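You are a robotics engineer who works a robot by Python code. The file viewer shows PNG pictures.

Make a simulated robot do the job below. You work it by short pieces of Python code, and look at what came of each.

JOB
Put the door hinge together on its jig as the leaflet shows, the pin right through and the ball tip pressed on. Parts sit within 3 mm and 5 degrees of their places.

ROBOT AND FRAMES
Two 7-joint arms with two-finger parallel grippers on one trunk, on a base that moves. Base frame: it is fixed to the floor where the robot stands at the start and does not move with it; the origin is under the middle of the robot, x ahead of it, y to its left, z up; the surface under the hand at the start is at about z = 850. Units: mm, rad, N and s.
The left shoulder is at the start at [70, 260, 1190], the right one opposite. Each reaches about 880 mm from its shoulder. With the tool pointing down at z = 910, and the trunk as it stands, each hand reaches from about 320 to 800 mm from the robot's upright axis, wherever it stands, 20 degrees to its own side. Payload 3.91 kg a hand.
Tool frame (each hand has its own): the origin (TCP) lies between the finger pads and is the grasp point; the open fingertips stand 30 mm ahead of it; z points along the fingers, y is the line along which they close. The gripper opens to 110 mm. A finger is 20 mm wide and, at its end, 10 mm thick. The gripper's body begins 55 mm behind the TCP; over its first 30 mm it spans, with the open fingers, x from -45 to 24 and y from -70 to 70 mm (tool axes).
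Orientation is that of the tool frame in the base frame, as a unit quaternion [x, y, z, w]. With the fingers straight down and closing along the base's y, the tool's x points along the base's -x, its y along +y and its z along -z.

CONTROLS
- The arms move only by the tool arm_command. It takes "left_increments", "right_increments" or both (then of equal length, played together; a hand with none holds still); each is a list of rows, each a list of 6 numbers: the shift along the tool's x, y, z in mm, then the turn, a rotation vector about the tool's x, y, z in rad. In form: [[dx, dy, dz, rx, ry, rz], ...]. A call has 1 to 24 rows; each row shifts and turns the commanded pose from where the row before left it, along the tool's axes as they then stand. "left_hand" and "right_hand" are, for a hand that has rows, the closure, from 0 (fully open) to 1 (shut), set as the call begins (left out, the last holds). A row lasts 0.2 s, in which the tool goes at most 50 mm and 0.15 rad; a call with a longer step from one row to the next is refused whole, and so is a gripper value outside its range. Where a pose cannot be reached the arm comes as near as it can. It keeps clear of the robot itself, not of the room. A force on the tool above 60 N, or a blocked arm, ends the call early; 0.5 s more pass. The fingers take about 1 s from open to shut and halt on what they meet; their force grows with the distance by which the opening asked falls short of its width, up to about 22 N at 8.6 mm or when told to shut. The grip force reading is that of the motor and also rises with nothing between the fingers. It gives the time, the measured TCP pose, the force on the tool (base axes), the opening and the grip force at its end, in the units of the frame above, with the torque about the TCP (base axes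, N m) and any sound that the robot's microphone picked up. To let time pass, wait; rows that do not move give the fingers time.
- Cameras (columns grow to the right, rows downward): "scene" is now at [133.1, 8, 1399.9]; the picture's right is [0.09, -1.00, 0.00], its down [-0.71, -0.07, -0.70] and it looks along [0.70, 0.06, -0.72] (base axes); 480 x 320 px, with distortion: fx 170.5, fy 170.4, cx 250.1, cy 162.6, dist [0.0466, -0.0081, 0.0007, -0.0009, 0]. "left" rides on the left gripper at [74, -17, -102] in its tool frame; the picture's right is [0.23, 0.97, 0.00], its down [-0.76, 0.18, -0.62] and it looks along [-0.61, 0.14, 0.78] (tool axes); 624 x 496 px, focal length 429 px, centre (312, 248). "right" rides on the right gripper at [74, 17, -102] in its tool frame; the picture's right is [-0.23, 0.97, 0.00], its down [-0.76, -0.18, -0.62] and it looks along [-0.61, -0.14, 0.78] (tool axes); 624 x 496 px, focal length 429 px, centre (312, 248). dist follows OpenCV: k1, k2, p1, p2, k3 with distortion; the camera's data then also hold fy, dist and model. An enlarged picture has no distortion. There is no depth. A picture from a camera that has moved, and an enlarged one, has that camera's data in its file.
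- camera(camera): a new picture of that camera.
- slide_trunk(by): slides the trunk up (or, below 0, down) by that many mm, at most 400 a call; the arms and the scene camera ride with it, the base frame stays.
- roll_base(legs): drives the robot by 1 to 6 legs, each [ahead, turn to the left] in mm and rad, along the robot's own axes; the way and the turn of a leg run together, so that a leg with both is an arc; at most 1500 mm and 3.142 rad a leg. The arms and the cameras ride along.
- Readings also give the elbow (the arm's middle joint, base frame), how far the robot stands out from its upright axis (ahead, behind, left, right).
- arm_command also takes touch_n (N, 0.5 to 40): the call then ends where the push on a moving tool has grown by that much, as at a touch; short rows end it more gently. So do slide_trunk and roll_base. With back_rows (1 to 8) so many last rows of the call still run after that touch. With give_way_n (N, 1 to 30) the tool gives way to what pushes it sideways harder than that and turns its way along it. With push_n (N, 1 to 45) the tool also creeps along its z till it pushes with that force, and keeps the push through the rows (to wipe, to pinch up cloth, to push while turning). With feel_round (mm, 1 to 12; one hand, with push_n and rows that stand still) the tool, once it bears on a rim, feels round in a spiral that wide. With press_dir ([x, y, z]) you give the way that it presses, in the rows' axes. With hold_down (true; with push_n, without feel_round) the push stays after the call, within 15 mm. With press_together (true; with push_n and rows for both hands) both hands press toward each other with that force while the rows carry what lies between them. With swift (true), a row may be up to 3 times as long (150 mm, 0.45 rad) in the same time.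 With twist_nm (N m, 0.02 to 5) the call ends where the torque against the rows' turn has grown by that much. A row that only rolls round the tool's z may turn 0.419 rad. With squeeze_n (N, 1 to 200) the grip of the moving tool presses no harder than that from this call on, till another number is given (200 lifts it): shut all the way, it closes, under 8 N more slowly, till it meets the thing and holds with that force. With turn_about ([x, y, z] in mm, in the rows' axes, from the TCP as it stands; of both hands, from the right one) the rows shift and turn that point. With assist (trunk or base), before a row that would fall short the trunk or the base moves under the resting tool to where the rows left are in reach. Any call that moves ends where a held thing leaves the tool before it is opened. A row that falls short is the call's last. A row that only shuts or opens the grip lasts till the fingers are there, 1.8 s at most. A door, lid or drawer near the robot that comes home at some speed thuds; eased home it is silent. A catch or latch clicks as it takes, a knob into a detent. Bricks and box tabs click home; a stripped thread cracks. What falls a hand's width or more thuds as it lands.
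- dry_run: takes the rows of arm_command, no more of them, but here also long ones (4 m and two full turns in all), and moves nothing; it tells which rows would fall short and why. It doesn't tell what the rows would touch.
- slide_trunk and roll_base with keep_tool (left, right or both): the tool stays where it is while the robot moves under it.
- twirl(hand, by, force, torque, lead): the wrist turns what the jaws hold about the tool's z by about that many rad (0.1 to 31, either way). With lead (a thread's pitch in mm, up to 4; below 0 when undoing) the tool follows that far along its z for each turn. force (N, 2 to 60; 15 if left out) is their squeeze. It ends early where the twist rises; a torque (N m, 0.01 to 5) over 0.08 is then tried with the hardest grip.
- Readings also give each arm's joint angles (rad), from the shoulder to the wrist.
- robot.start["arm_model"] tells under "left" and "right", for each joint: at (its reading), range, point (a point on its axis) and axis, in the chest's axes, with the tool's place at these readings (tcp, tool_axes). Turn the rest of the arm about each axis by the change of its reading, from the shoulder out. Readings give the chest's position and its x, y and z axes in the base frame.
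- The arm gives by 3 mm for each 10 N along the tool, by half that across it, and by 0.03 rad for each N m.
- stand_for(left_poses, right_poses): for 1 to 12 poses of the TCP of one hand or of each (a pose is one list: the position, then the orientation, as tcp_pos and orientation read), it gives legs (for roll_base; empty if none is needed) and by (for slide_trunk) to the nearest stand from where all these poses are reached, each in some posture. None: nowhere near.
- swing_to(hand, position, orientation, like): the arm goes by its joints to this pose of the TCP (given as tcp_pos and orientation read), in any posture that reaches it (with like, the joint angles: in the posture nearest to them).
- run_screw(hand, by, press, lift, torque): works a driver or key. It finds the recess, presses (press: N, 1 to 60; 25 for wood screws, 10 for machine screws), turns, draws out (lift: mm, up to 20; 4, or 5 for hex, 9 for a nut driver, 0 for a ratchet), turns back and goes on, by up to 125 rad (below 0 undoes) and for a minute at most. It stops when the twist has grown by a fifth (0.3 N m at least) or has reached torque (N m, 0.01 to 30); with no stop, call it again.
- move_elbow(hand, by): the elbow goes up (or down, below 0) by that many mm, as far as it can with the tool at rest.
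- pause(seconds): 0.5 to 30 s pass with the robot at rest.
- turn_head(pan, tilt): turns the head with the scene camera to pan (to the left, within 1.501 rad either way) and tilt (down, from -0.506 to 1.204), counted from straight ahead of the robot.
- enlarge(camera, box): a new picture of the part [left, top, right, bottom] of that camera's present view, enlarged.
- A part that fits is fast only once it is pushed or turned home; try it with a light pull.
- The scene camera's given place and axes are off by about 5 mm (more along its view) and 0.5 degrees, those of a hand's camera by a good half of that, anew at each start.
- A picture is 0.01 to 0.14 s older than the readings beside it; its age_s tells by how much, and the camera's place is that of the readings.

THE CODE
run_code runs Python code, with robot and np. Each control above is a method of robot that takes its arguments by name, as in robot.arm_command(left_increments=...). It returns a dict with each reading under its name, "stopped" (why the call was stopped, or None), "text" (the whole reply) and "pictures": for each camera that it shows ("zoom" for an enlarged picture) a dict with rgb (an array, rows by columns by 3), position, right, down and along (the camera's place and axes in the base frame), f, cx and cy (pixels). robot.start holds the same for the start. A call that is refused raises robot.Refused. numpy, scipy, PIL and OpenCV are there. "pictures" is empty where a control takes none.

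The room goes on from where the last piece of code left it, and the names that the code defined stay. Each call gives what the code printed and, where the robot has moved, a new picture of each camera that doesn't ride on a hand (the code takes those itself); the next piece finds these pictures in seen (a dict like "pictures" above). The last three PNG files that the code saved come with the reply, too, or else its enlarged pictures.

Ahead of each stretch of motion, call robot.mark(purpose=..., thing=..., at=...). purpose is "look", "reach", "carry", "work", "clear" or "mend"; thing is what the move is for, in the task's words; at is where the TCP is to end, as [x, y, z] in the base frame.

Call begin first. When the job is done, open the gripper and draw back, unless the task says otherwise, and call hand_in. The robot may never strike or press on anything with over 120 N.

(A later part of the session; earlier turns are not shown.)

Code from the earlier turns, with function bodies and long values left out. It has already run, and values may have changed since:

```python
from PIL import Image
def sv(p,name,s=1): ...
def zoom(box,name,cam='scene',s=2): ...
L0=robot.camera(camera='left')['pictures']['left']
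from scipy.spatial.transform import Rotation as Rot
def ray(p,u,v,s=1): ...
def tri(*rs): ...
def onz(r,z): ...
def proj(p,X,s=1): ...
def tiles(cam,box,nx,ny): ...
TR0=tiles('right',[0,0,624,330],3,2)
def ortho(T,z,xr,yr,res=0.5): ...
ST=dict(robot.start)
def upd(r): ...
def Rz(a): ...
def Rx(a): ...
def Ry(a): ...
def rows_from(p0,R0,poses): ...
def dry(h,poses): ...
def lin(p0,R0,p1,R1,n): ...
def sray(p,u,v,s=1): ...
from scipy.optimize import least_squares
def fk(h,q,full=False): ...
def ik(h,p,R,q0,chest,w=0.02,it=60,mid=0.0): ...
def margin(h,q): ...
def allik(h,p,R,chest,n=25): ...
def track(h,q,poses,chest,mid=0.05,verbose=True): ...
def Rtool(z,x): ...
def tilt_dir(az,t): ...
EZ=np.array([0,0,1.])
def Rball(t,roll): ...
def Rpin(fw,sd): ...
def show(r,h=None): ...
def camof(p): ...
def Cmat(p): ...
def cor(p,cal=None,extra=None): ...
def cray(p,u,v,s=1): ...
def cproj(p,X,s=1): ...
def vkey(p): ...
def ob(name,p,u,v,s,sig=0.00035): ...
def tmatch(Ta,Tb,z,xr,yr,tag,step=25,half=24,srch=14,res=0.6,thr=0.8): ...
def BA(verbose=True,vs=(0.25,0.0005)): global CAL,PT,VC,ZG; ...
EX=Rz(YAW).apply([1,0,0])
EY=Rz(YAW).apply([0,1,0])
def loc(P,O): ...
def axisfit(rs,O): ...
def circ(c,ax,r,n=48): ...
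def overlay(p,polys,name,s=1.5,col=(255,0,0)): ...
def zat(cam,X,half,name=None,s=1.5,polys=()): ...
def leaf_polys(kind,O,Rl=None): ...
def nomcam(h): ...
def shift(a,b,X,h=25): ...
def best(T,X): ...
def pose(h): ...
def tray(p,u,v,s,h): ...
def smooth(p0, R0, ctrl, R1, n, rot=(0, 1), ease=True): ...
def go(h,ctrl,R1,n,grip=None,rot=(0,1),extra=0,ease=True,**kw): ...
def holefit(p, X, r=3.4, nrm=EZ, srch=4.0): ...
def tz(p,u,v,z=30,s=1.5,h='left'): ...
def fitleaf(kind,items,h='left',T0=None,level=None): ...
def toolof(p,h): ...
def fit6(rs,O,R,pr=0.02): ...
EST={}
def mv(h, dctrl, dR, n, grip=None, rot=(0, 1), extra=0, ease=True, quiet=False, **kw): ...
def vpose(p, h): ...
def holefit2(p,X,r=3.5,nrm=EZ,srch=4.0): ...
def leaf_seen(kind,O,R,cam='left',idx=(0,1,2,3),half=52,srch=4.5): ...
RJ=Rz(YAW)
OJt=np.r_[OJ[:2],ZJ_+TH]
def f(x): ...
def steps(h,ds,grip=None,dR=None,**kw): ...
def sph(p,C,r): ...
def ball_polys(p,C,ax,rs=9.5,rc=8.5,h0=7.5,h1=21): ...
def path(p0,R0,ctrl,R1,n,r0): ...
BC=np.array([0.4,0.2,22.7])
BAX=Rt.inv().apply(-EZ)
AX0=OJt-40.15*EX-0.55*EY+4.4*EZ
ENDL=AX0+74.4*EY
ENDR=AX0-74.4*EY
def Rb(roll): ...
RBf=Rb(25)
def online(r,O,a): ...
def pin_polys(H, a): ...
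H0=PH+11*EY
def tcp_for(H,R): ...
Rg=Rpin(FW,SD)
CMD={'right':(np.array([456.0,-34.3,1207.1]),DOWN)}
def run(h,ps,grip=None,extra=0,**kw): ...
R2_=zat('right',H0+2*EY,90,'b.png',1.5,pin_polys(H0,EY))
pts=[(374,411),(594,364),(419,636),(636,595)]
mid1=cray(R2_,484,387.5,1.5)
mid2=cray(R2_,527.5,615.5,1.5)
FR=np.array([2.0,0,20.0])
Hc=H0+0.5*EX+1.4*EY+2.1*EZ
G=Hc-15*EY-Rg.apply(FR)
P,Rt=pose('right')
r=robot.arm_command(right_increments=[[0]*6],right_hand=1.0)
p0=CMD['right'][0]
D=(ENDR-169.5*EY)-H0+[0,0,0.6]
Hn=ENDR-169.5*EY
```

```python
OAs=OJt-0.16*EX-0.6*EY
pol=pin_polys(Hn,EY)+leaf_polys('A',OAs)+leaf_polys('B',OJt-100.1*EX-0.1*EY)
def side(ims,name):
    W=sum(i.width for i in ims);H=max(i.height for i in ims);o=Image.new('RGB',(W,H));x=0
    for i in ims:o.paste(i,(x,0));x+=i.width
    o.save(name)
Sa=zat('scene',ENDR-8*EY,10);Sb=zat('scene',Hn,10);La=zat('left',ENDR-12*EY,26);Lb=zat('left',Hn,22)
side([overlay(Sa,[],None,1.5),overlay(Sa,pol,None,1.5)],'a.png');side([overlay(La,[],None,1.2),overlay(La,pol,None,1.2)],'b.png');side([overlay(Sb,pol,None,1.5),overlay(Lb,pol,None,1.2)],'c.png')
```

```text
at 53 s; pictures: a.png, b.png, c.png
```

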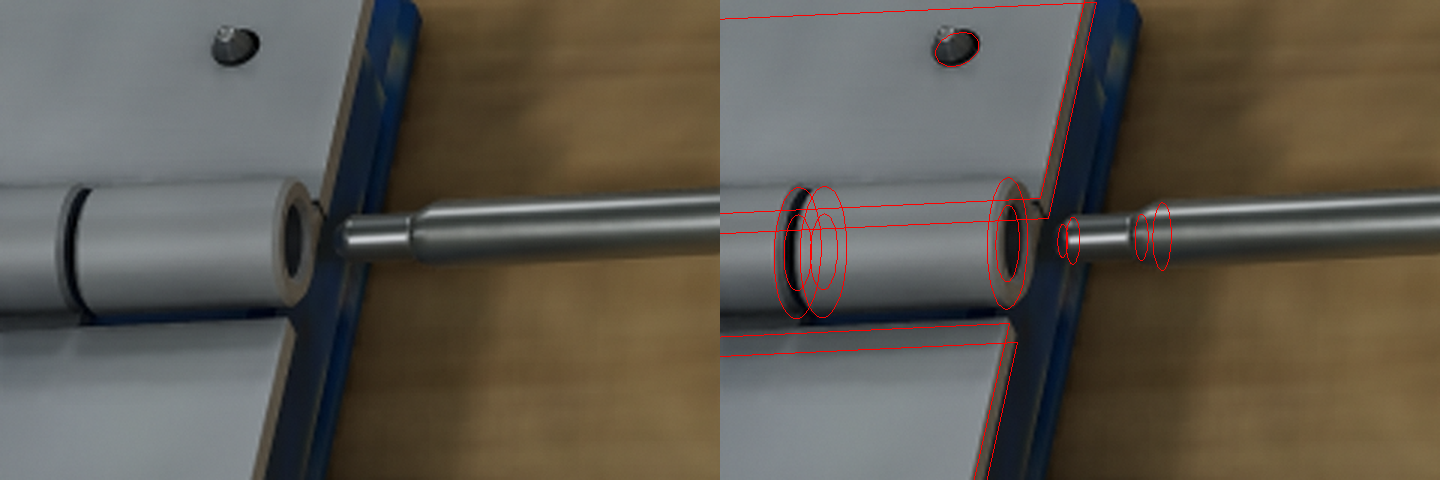

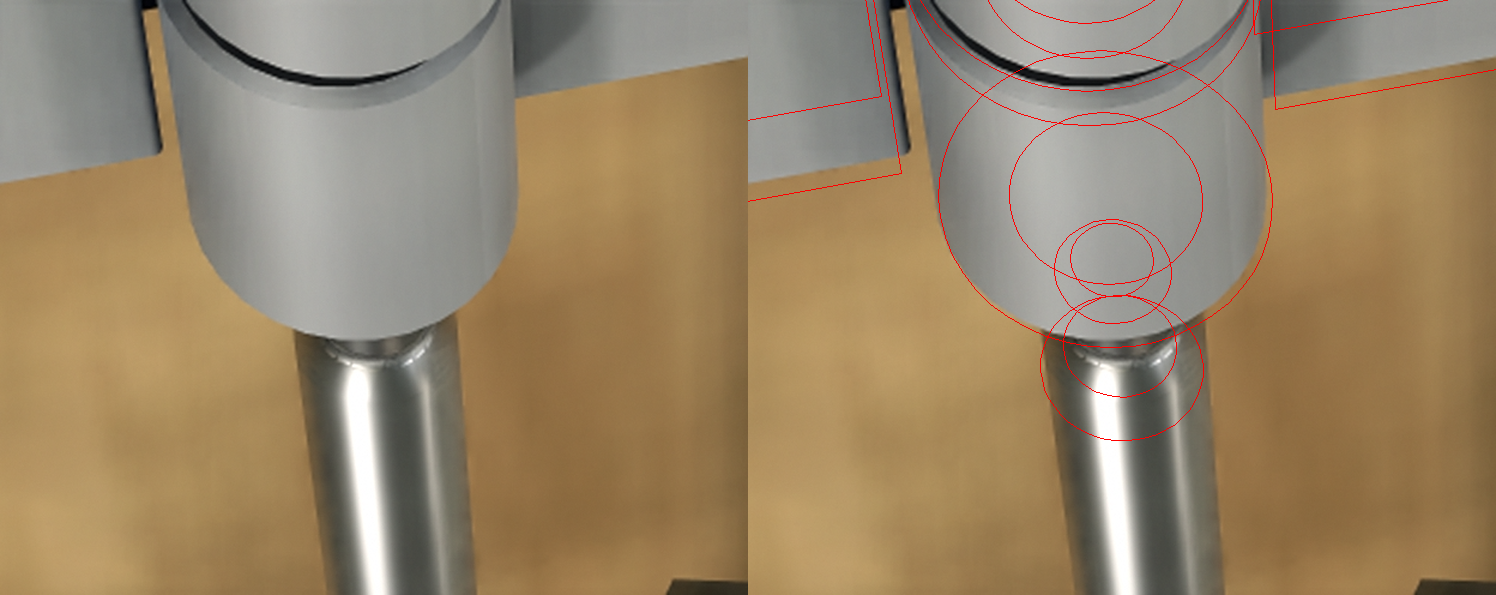

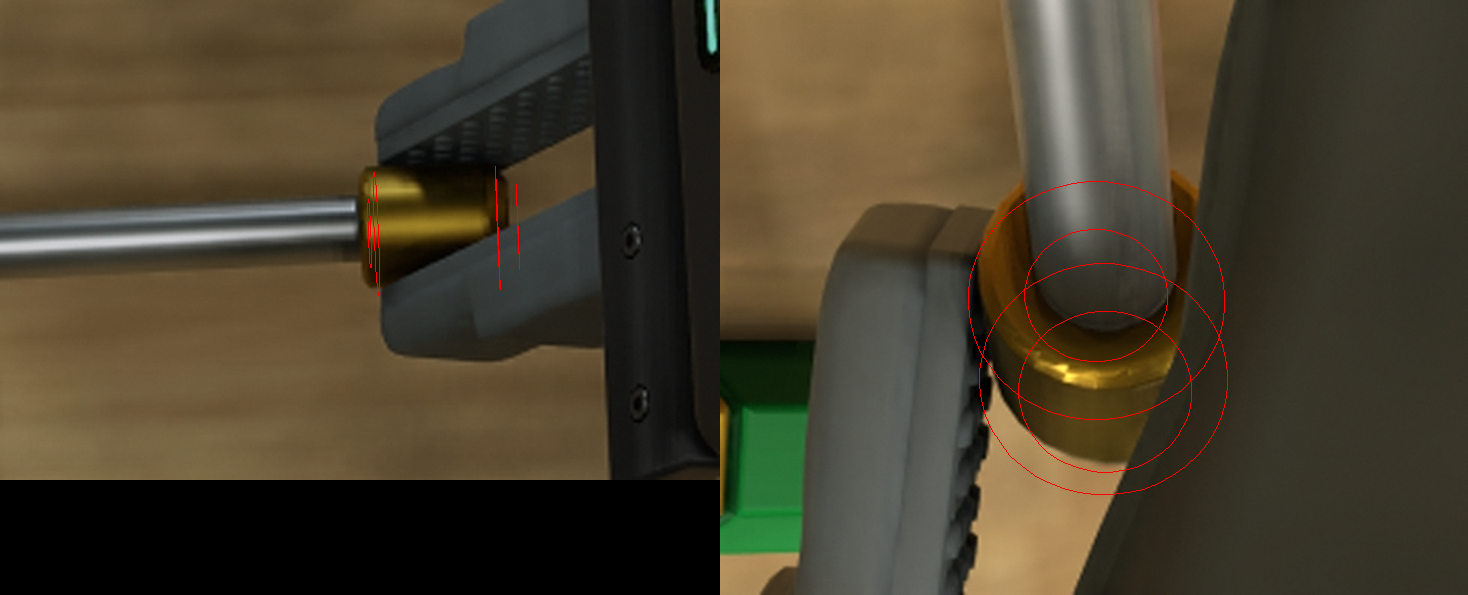

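```python
p0=CMD['right'][0];c0=p0-1.25*EX+0.85*EZ
ts=[1.5,6,14,26,42,60,80,100,120,138,152,161,166,169,171.5]
robot.mark(purpose='work',thing='hinge pin',at=(c0+168.4*EY).tolist())
r=run('right',[(c0+t*EY,Rg) for t in ts],touch_n=12)
P,Rt=pose('right');print('travel',loc(P,c0),loc(ST['right_tcp_pos'],c0))
S13=zat('scene',AX0,48,'a.png',2)
R6_=robot.camera(camera='right')['pictures']['right'];R6_['cam']='right';sv(R6_,'b.png',1.5)
L15=robot.camera(camera='left')['pictures']['left'];L15['cam']='left';sv(L15,'c.png',1.5)
```

```text
t 60.7 stopped: None
right [456.9 221.6 919.8] [0.584, 0.75, 0.303, -0.072] F [-1.8, -4.2, -1.9] T [0.02, 0.03, 0.08] open 17.0 grip 22.3 q [1.63, -0.237, -1.85, 1.56, -0.761, -0.316, -1.66]
right joints allow a turn about the tool's z of: [5.236, -1.571]
chest [-0.5, 0.5, 1192.4] base [-2.4, -1.3, -0.004]
cmd [456.75 223.71 919.55] cam-cmd [ 1.67 -0.88 -0.56] read-cmd [ 0.15 -2.11  0.25] rot err deg [-0.35  0.15  0.03]
travel [  1.53 170.39  -0.56] [ -0.16 169.39   0.25]
at 61 s; pictures: scene, a.png, b.png, c.png
```

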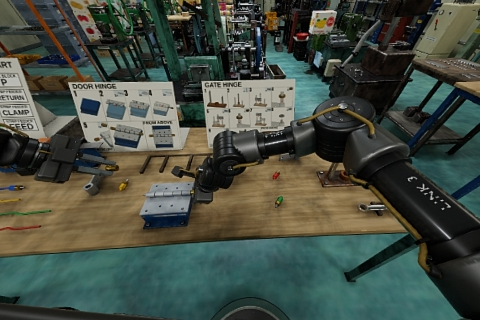

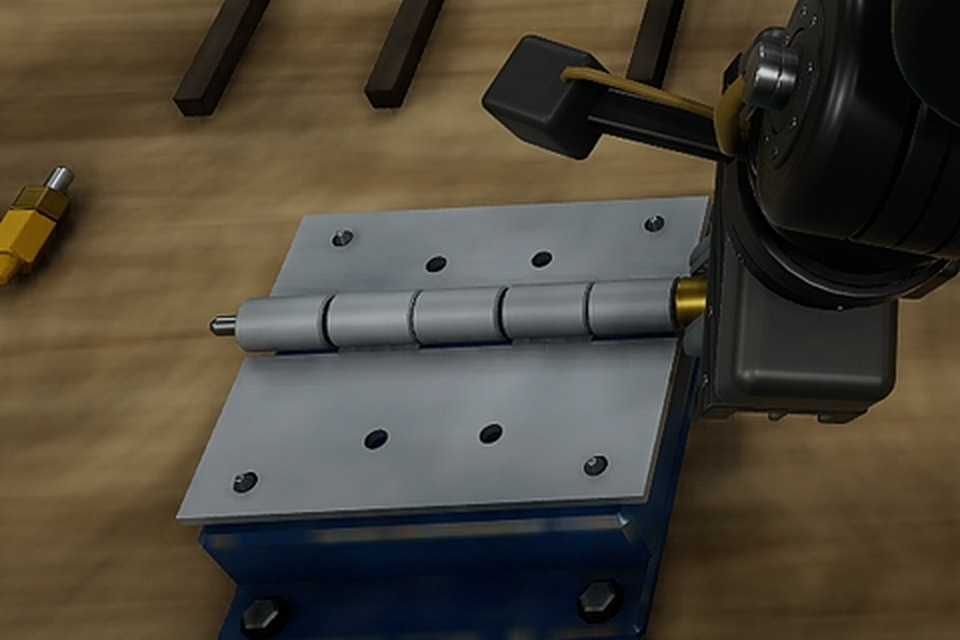

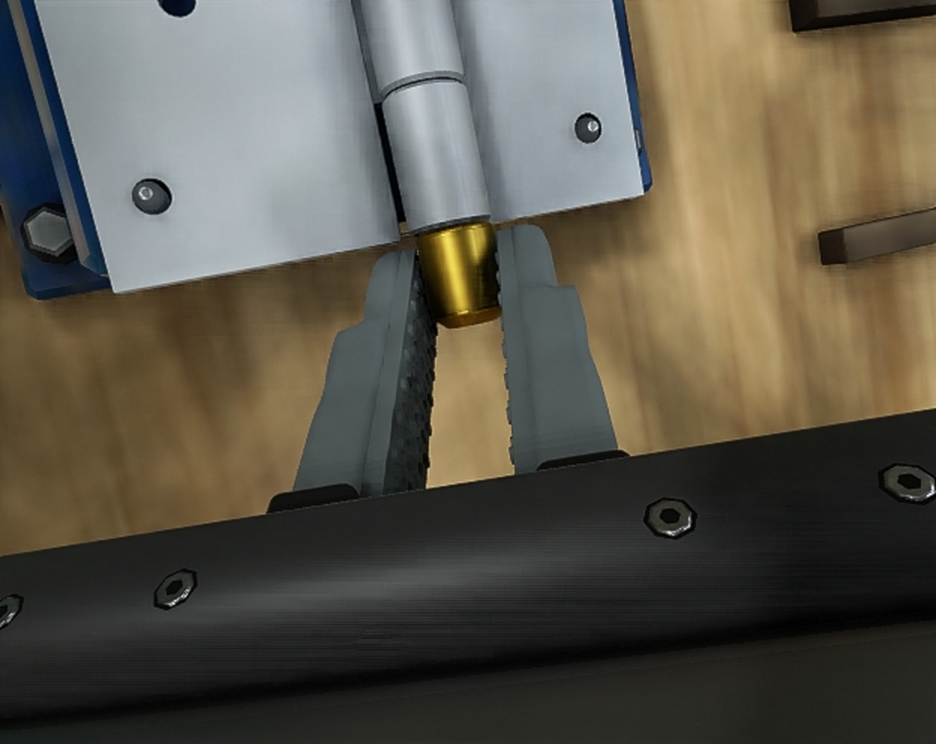

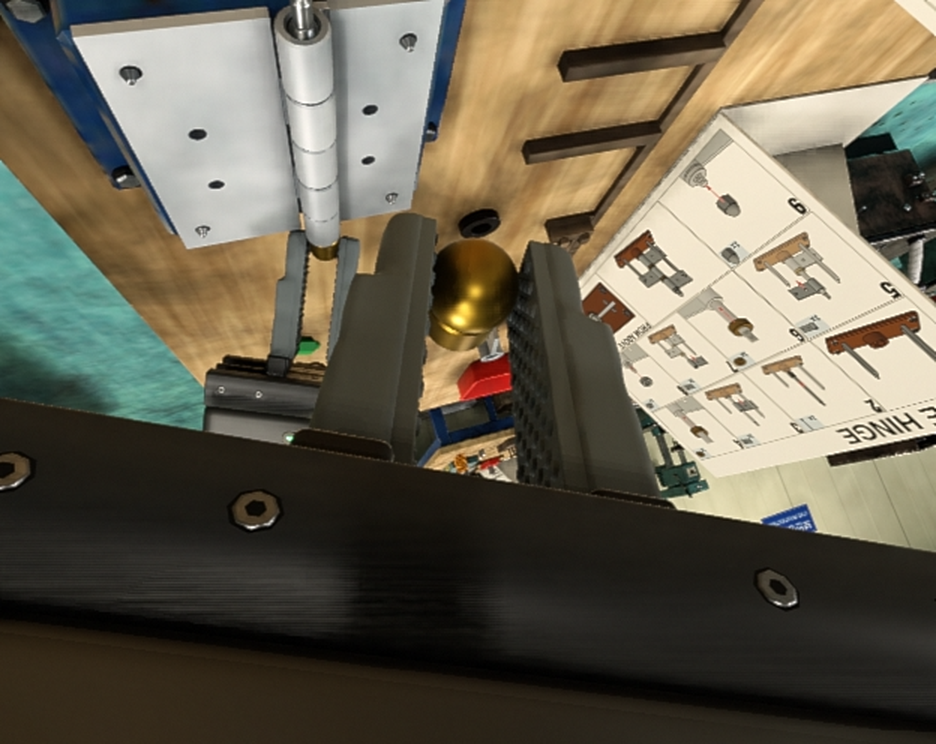

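```python
OAs=OJt+0.5*EY;Hn=AX0+(-74.4+1.1)*EY
pol=pin_polys(Hn,EY)+leaf_polys('A',OAs)+leaf_polys('B',OJt-100.0*EX)
Sa=zat('scene',ENDL+8*EY,11);La=zat('left',ENDL+5*EY,40);Ra=zat('right',ENDR,70,'c.png')
side([overlay(Sa,[],None,1.5),overlay(Sa,pol,None,1.5)],'a.png');side([overlay(La,[],None,1.2),overlay(La,pol,None,1.2)],'b.png')
```

```text
at 61 s; pictures: c.png, a.png, b.png
```

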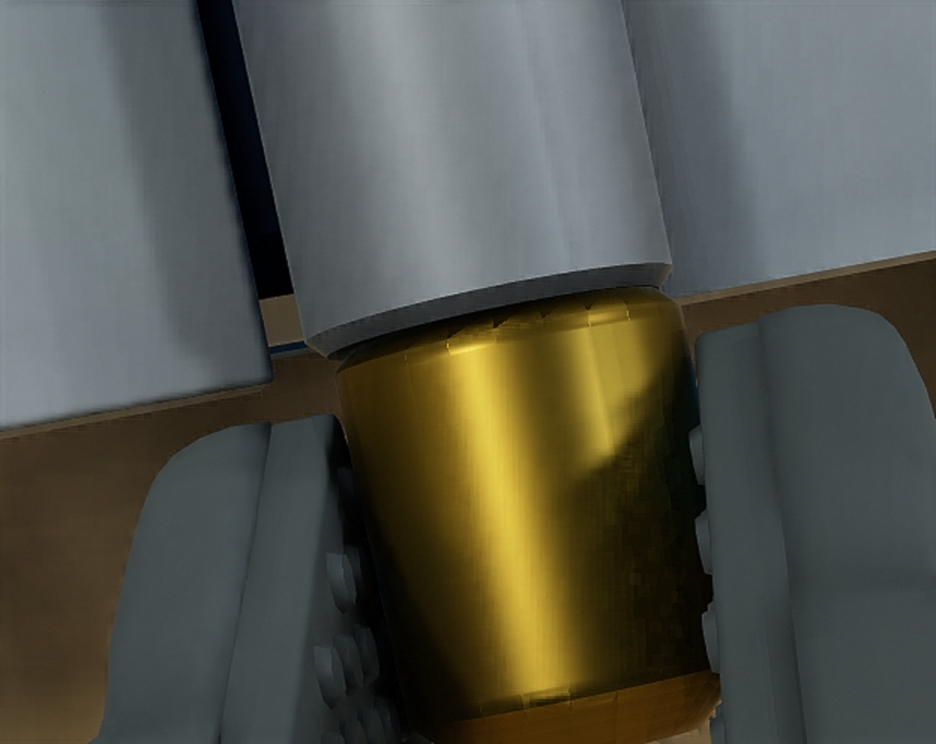

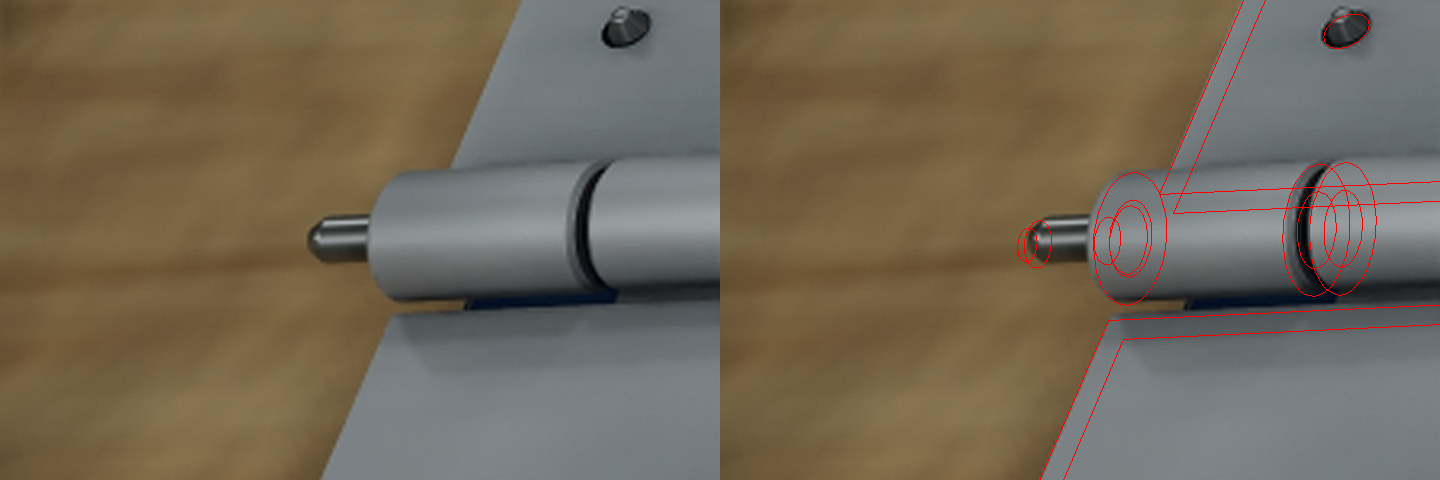

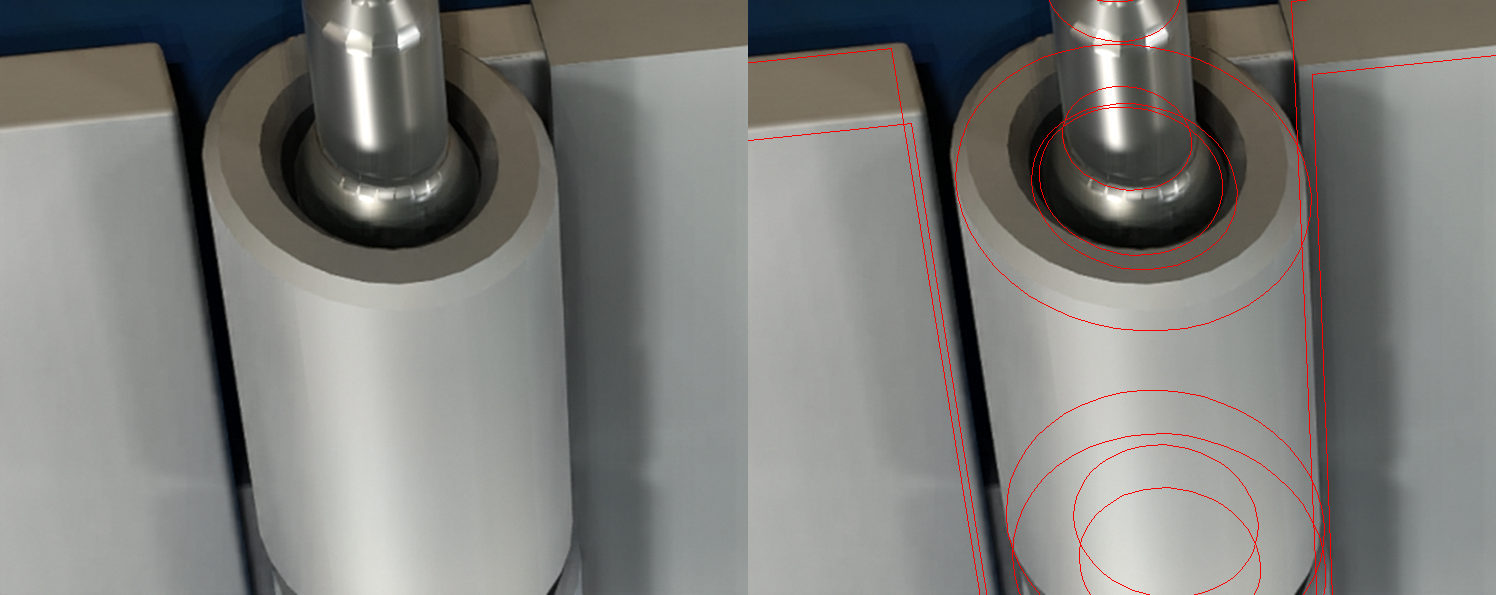

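```python
TIPW=OJt-39.8*EX+88.0*EY+4.3*EZ
P,Rt=pose('left');EST['left']=P.copy()
G=TIPW+27*EY-RBf.apply(BC);D=G-P;print(D)
robot.mark(purpose='carry',thing='ball tip',at=G.tolist())
mv('left',[[0,0,-60],D+22*EY+[0,0,6],D],RBf*Rt.inv(),8)
P,Rt=pose('left');Cn=P+Rt.apply(BC);An=Rt.apply(BAX)
Hn=TIPW-162.5*EY
pol=pin_polys(Hn,EY)+leaf_polys('A',OAs)+leaf_polys('B',OJt-100.0*EX)
L16=robot.camera(camera='left')['pictures']['left'];L16['cam']='left';overlay(L16,pol,'c.png')
Sa=zat('scene',TIPW+5*EY,13);La=zat('left',TIPW,60)
side([overlay(Sa,[],None,1.5),overlay(Sa,pol+ball_polys(Sa,Cn,An,10.35,8.7),None,1.5)],'a.png');side([overlay(La,[],None,1.2),overlay(La,pol+ball_polys(La,Cn,An,10.35,8.7),None,1.2)],'b.png')
print(loc(Cn,TIPW),An@EX,An[2])
```

```text
[ -10.19  -18.52 -124.37]
t 62.7 stopped: None
left [421.3 448.6 915.8] [0.66, 0.66, -0.036, 0.358] F [0.5, -0.3, -0.5] T [0.0, 0.0, 0.02] open 19.3 grip 21.9 q [1.888, 1.614, -2.155, 2.028, -0.681, 0.215, 0.433]
left joints allow a turn about the tool's z of: [3.316, -2.443]
chest [-0.4, -0.4, 1188.6] base [-2.4, -1.3, -0.004]
est [423.04 447.5  916.47] cam-est [-2.01  0.66  0.17] read-est [-1.74  1.1  -0.67] rot err deg [ 0.08 -0.21 -0.1 ]
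[-1.85 27.94  0.19] -0.001710103831408573 -0.0008300187019880238
at 63 s; pictures: scene, c.png, a.png, b.png
```

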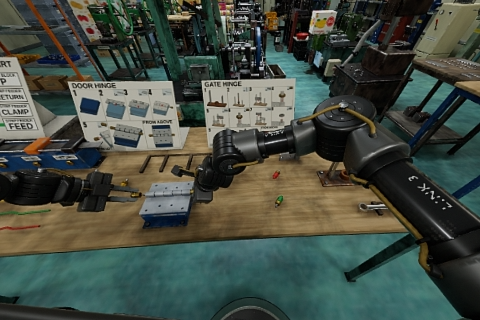

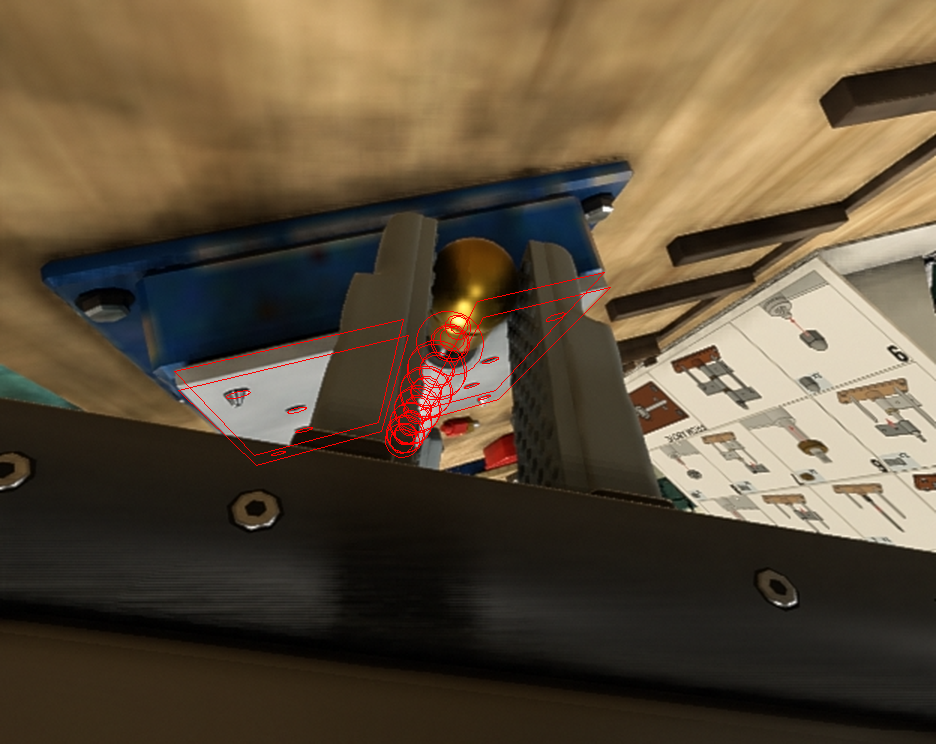

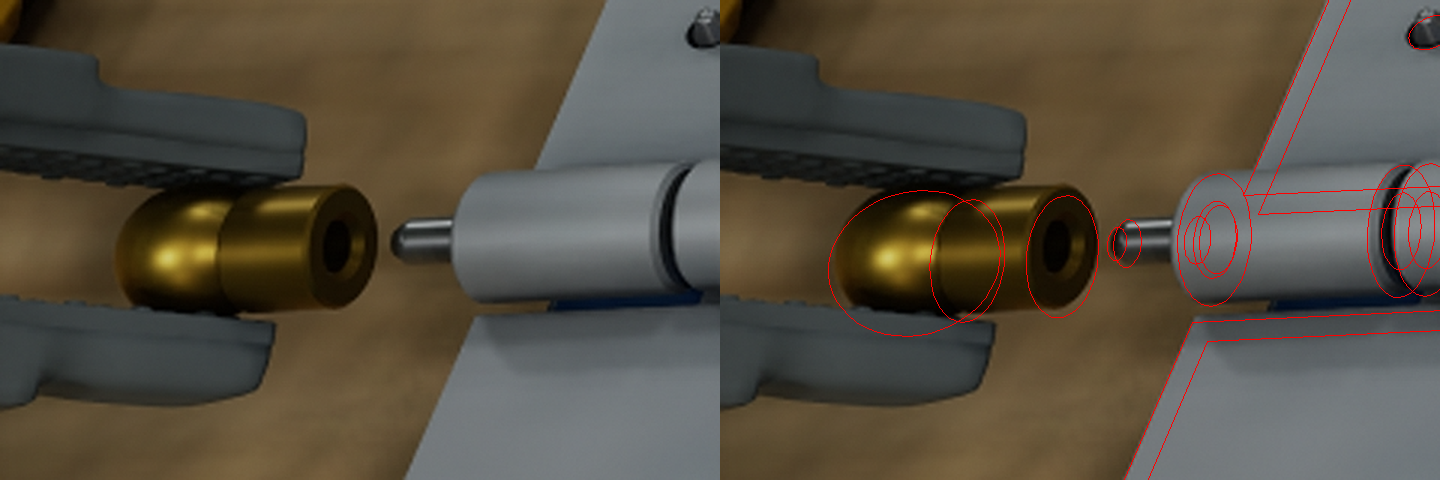

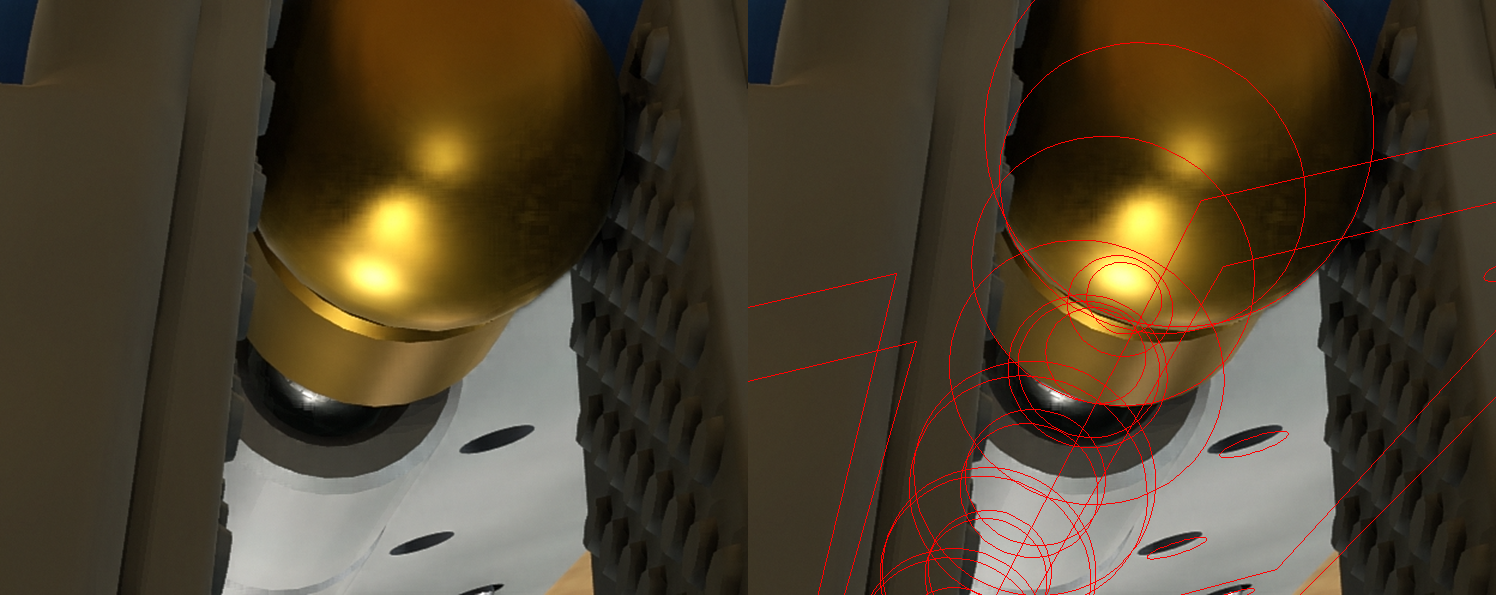

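```python
EST['left']=P.copy();P_pre=P.copy();Rd_pre=np.array(ST['left_tcp_pos'])
robot.mark(purpose='work',thing='ball tip',at=(P-19*EY+1.07*EX-0.88*EZ).tolist())
r=steps('left',[1.07*EX-0.88*EZ-2.5*EY,-3*EY,-2.5*EY,-2*EY,-2*EY,-2*EY,-2*EY,-2*EY,-1.5*EY],touch_n=5)
show(r,'right')
def look_ball():
    P,Rt=pose('left');Cn=P+Rt.apply(BC);An=Rt.apply(BAX)
    Sa=zat('scene',TIPW+3*EY,13);La=zat('left',Cn+12*An,60);Ra=zat('right',ENDR,70)
    side([overlay(Sa,[],None,1.5),overlay(La,ball_polys(La,Cn,An,10.35,8.7),None,1.0)],'a.png');sv(Ra,'b.png')
    print('left travel',loc(P,P_pre),loc(ST['left_tcp_pos'],Rd_pre),'F left',loc(ST['left_ft_force'],0*P),'F right',loc(ST['right_ft_force'],0*P))
    return Sa
Sa1=look_ball()
```

```text
t 64.8 stopped: stopped in row 8 (left hand): the force on the tool changed by as much as was asked; the commanded pose now lies on the row's line, as far along as the tool got
left [424.9 436.7 914.6] [0.66, 0.659, -0.036, 0.359] F [-0.8, -2.6, -0.5] T [-0.02, 0.02, -0.07] open 19.3 grip 21.9 q [1.868, 1.588, -2.157, 2.047, -0.648, 0.185, 0.459]
left joints allow a turn about the tool's z of: [3.316, -2.443] | stopped in row 8 (left hand): the force on the tool changed by as much as was asked; the commanded pose now lies on the row's line, as far along as the tool got
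chest [-0.5, -0.3, 1188.6] base [-2.4, -1.3, -0.004]
cam pose [424.81 435.16 914.64] est [424.9  429.01 915.76]
t 64.8 stopped: stopped in row 8 (left hand): the force on the tool changed by as much as was asked; the commanded pose now lies on the row's line, as far along as the tool got
right [456.7 221.5 920. ] [0.585, 0.749, 0.305, -0.072] F [-0.8, -0.6, -1.0] T [-0.13, 0.0, -0.05] open 17.0 grip 22.1 q [1.635, -0.236, -1.847, 1.564, -0.763, -0.316, -1.655]
left joints allow a turn about the tool's z of: [3.316, -2.443] | stopped in row 8 (left hand): the force on the tool changed by as much as was asked; the commanded pose now lies on the row's line, as far along as the tool got
chest [-0.5, -0.3, 1188.6] base [-2.4, -1.3, -0.004]
left travel [  1.87 -13.4   -1.99] [  1.84 -12.3   -1.2 ] F left [-1.17 -2.46 -0.5 ] F right [-0.88 -0.48 -1.  ]
at 65 s; pictures: scene, a.png, b.png
```

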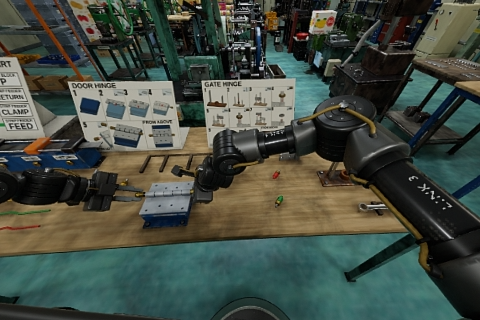

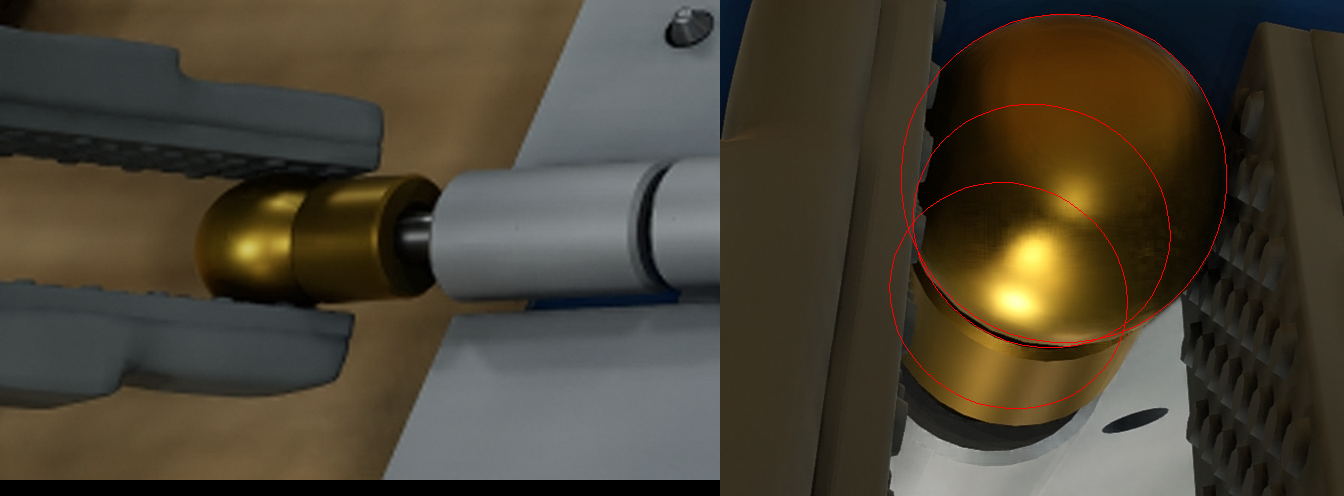

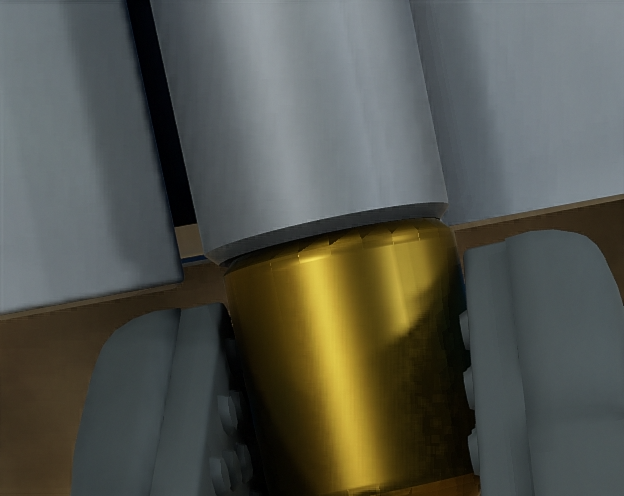

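```python
P,Rt=pose('left');Cn=P+Rt.apply(BC);An=Rt.apply(BAX)
Lc=zat('left',TIPW-18*EY,60,'a.png',1.5)
Ld=zat('left',OJt-100*EX+62*EY,55,'b.png',1.5)
Le=zat('left',OJt+8*EX+70*EY,52,'c.png',1.5)
print(loc(Cn,TIPW))
```

```text
[-0.06 14.48 -1.79]
at 65 s; pictures: a.png, b.png, c.png
```

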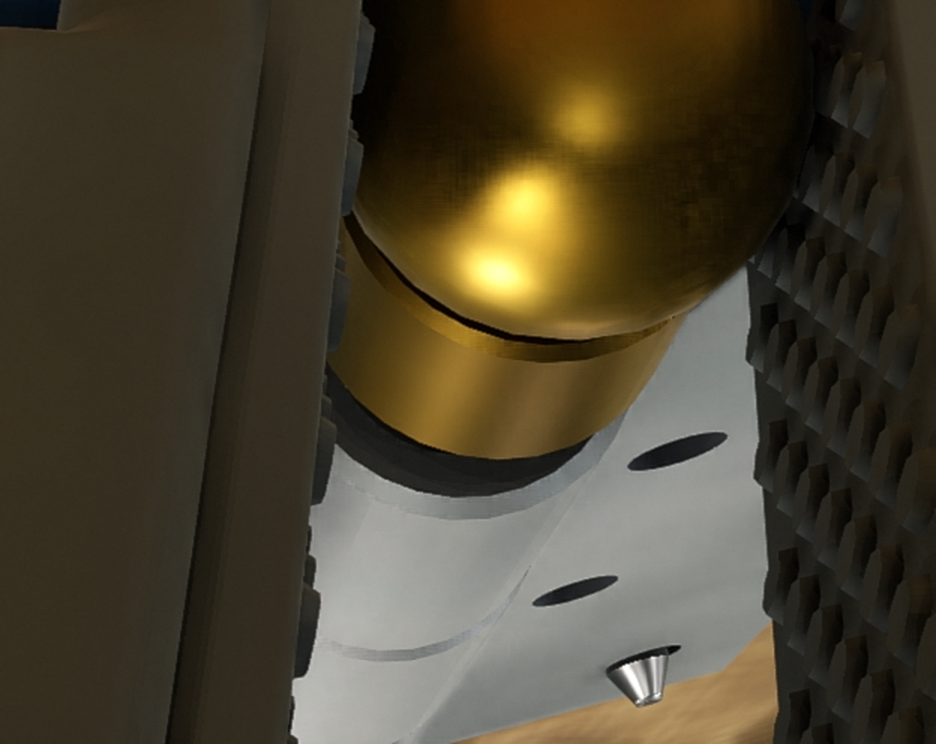

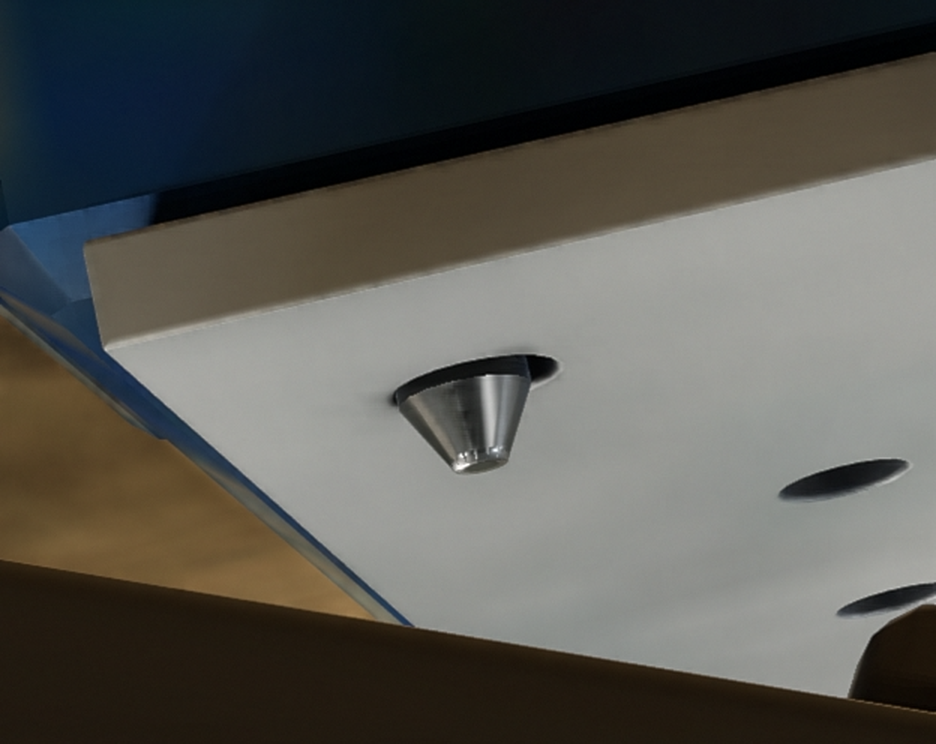

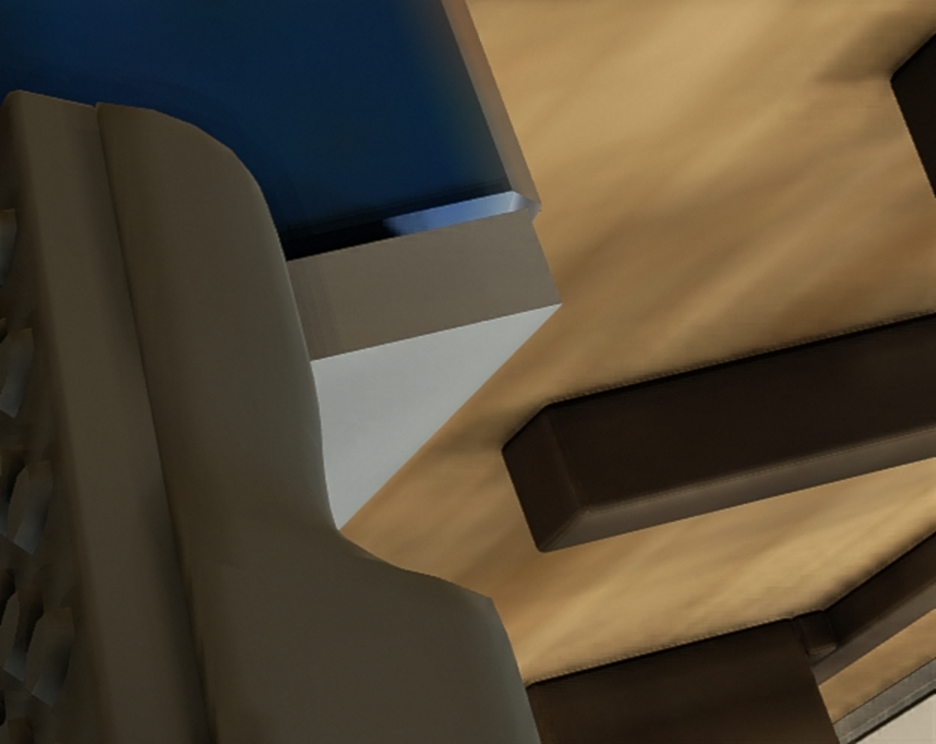

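```python
items=[('A',[12,75,0],cray(Le,562,303,1.5)),('A',[-14,19,0],cray(Lc,678,451,1.5)),('A',[-14,-19,0],cray(Lc,575,590.5,1.5)),('J',[0,-57,4.1],cray(Lc,649,702,1.5)),
('J',[-100,57,4.1],cray(Ld,481,465,1.5)),('B',[0,57,0],cray(Ld,478,383,1.5)),('B',[14,19,0],cray(Ld,845,479,1.5)),('B',[-12,75,0],cray(Ld,104,351,1.5))]
def f(x):
    out=[]
    for k,X,(o,d) in items:
        X=np.array(X,float)+{'J':[0,0,0],'A':[x[3],0.5,0],'B':[-100+x[4],x[5],0]}[k];e=RJ.apply(X)+OJt-o-RJ.apply(x[:3]);d=Rot.from_rotvec(np.radians(x[6:9])).apply(d);out+=list((e-d*(e@d))/0.08)
    return np.r_[out,x[:3]/2,x[3:6]/0.5,x[6:9]/0.08]
s=least_squares(f,np.zeros(9));x=s.x;print(x,np.linalg.norm(s.fun[:24].reshape(-1,3),axis=1))
oc=cor(Lc)['position'];Cw=oc+RJ.apply(x[:3])+Rot.from_rotvec(np.radians(x[6:9])).apply(Cn-oc)
print('ball centre from the axis end',loc(Cw,OJt+(-40+(x[3]+x[4])/2)*EX+75.5*EY+4.35*EZ))
Sa=zat('scene',TIPW,13);Cs=Cw
overlay(Sa,[circ(OJt-40*EX+v*EY+4.35*EZ,EY,r_) for v,r_ in[(74.5,9.35),(47,9.35),(81.5,8.7),(82.5,8.7),(94,8.7)]]+[sph(Sa,OJt-40*EX+102.5*EY+4.35*EZ,10.35)],'a.png',3);
```

```text
[ 1.13  1.07  1.07  0.52  0.6  -0.25 -0.03  0.07  0.02] [0.16 0.85 0.9  0.64 1.01 0.22 0.83 0.62]
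ball centre from the axis end [ 0.69 28.04 -0.78]
at 65 s; pictures: a.png
```

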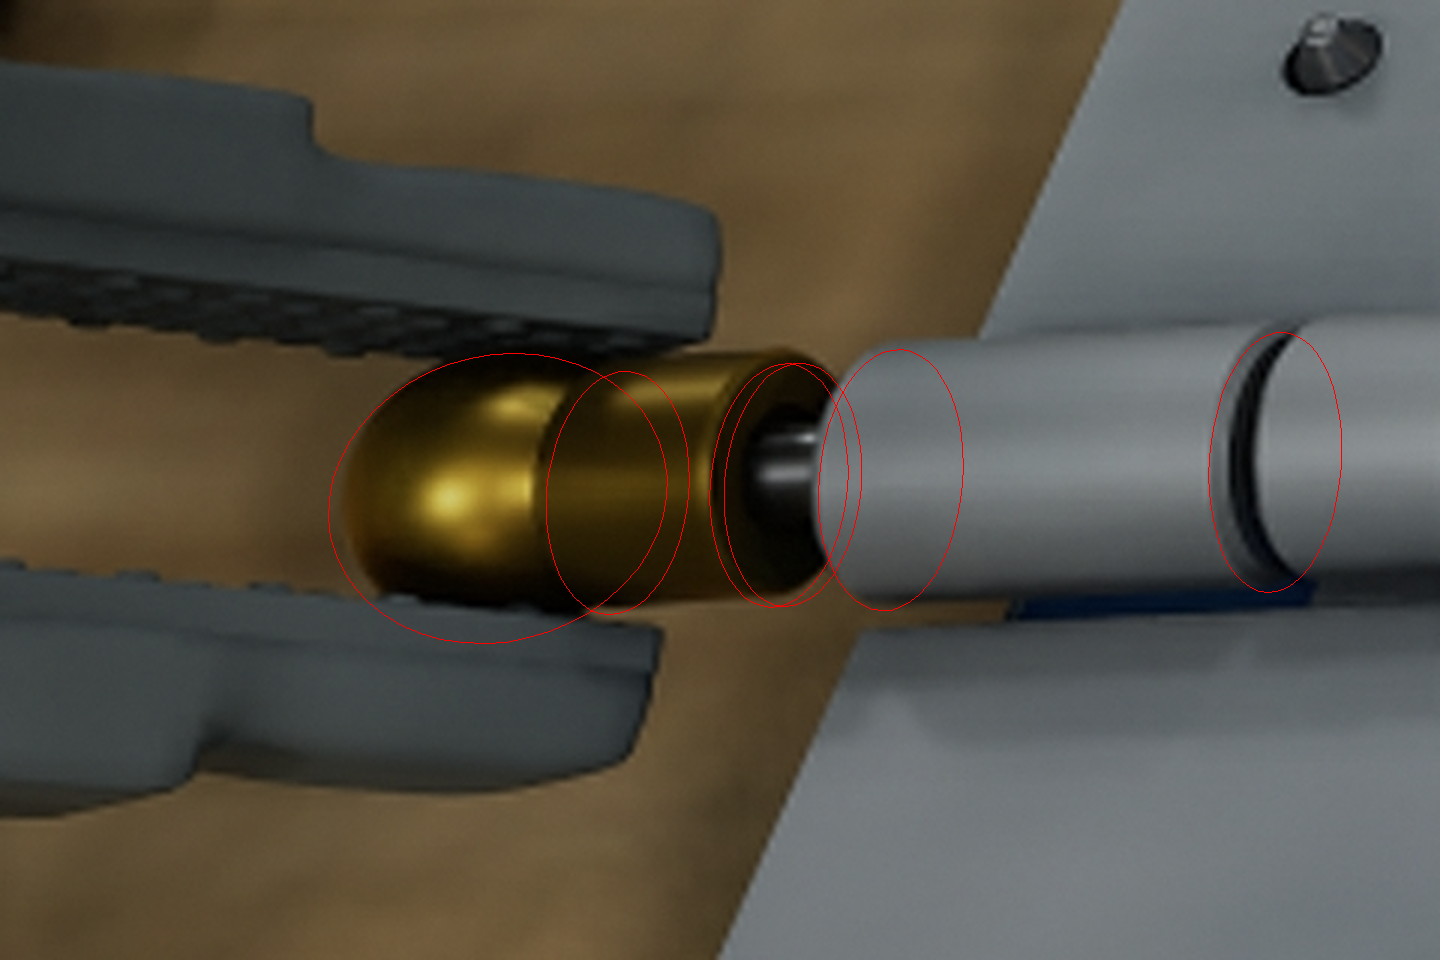

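```python
def both(dl,dr,**kw):
    Rl=pose('left')[1];Rr=CMD['right'][1]
    L=[[float(v) for v in Rl.inv().apply(d)]+[0.,0.,0.] for d in dl];R_=[[float(v) for v in Rr.inv().apply(d)]+[0.,0.,0.] for d in dr]
    r=robot.arm_command(left_increments=L,right_increments=R_,**kw);show(r);return r
robot.mark(purpose='work',thing='ball tip',at=(P-7*EY).tolist())
Z0=0*EX
dl=[-0.5*EX+0.55*EZ-0.5*EY]+[-1.5*EY]*7+[Z0]*3
dr=[1.2*EY,1.2*EY,1.0*EY,0.6*EY]+[Z0]*7
r=both(dl,dr,touch_n=35)
Sa2=look_ball()
```

```text
t 67.2 stopped: None
left [426.2 430.2 915.8] [0.658, 0.663, -0.033, 0.354] F [-1.3, 10.4, -1.5] T [0.15, 0.04, 0.1] open 19.3 grip 21.7 q [1.862, 1.58, -2.154, 2.072, -0.646, 0.152, 0.485]
right [458. 222. 920.] [0.584, 0.75, 0.302, -0.069] F [0.2, -11.0, -0.6] T [-0.15, 0.02, -0.02] open 17.0 grip 22.2 q [1.637, -0.237, -1.847, 1.564, -0.771, -0.314, -1.651]
left joints allow a turn about the tool's z of: [3.491, -2.443] | right joints allow a turn about the tool's z of: [5.236, -1.571] | heard: snap
chest [-0.4, -0.1, 1188.6] base [-2.4, -1.3, -0.004]
left travel [  3.05 -19.35  -0.86] [  2.19 -18.91   0.  ] F left [ 0.21 10.48 -1.5 ] F right [ -1.39 -10.91  -0.6 ]
at 67 s; pictures: scene, a.png, b.png
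```

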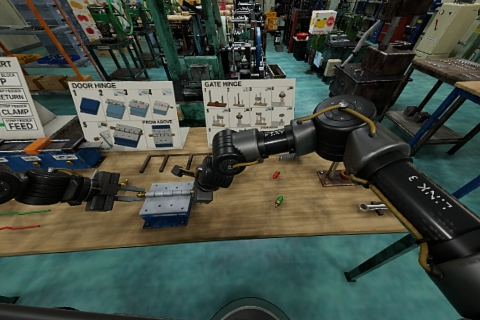

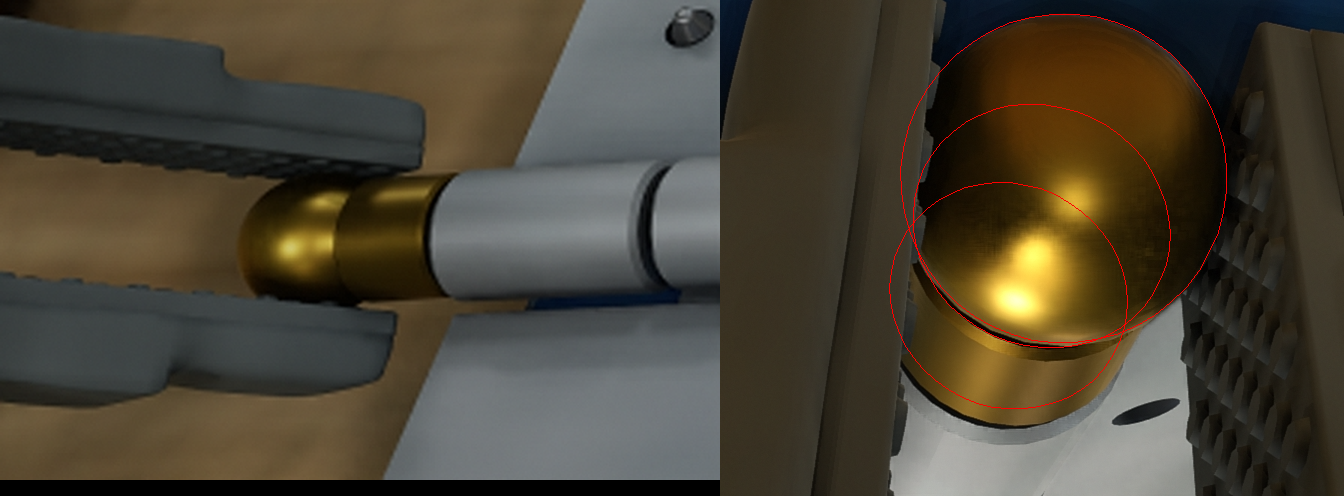

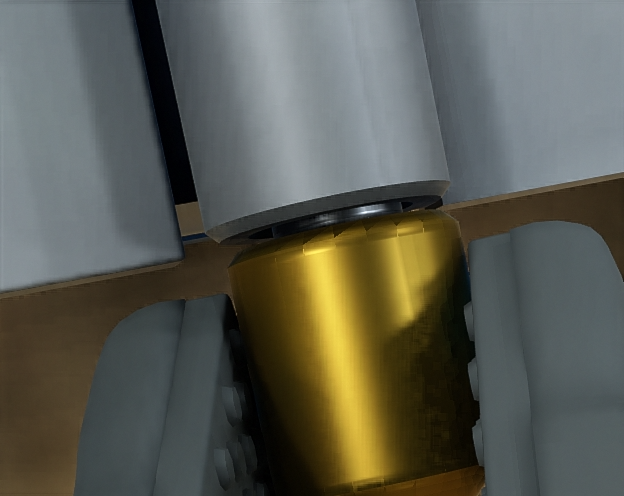

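```python
robot.mark(purpose='work',thing='ball tip',at=(pose('left')[0]+1.2*EY).tolist())
r=both([2.5*EY,2.5*EY,2.0*EY,1.5*EY,Z0,Z0,Z0],[-1.5*EY,-1.5*EY,-0.5*EY,Z0,Z0,Z0,Z0])
Sa3=look_ball()
```

```text
t 68.7 stopped: None
left [425.8 430.2 914.8] [0.658, 0.659, -0.038, 0.362] F [1.2, -7.6, 0.2] T [-0.08, 0.03, -0.08] open 19.3 grip 21.8 q [1.852, 1.585, -2.154, 2.058, -0.632, 0.178, 0.469]
right [456.  222.3 920. ] [0.584, 0.75, 0.303, -0.072] F [-1.5, 1.6, -2.8] T [-0.15, -0.01, 0.0] open 17.0 grip 21.8 q [1.635, -0.237, -1.847, 1.562, -0.764, -0.314, -1.656]
left joints allow a turn about the tool's z of: [3.316, -2.443] | right joints allow a turn about the tool's z of: [5.236, -1.571]
chest [-0.2, -0.8, 1188.6] base [-2.4, -1.3, -0.004]
left travel [  2.7  -17.14  -0.14] [  1.8  -18.86  -1.  ] F left [ 0.09 -7.69  0.2 ] F right [-1.25  1.8  -2.8 ]
at 69 s; pictures: scene, a.png, b.png
```

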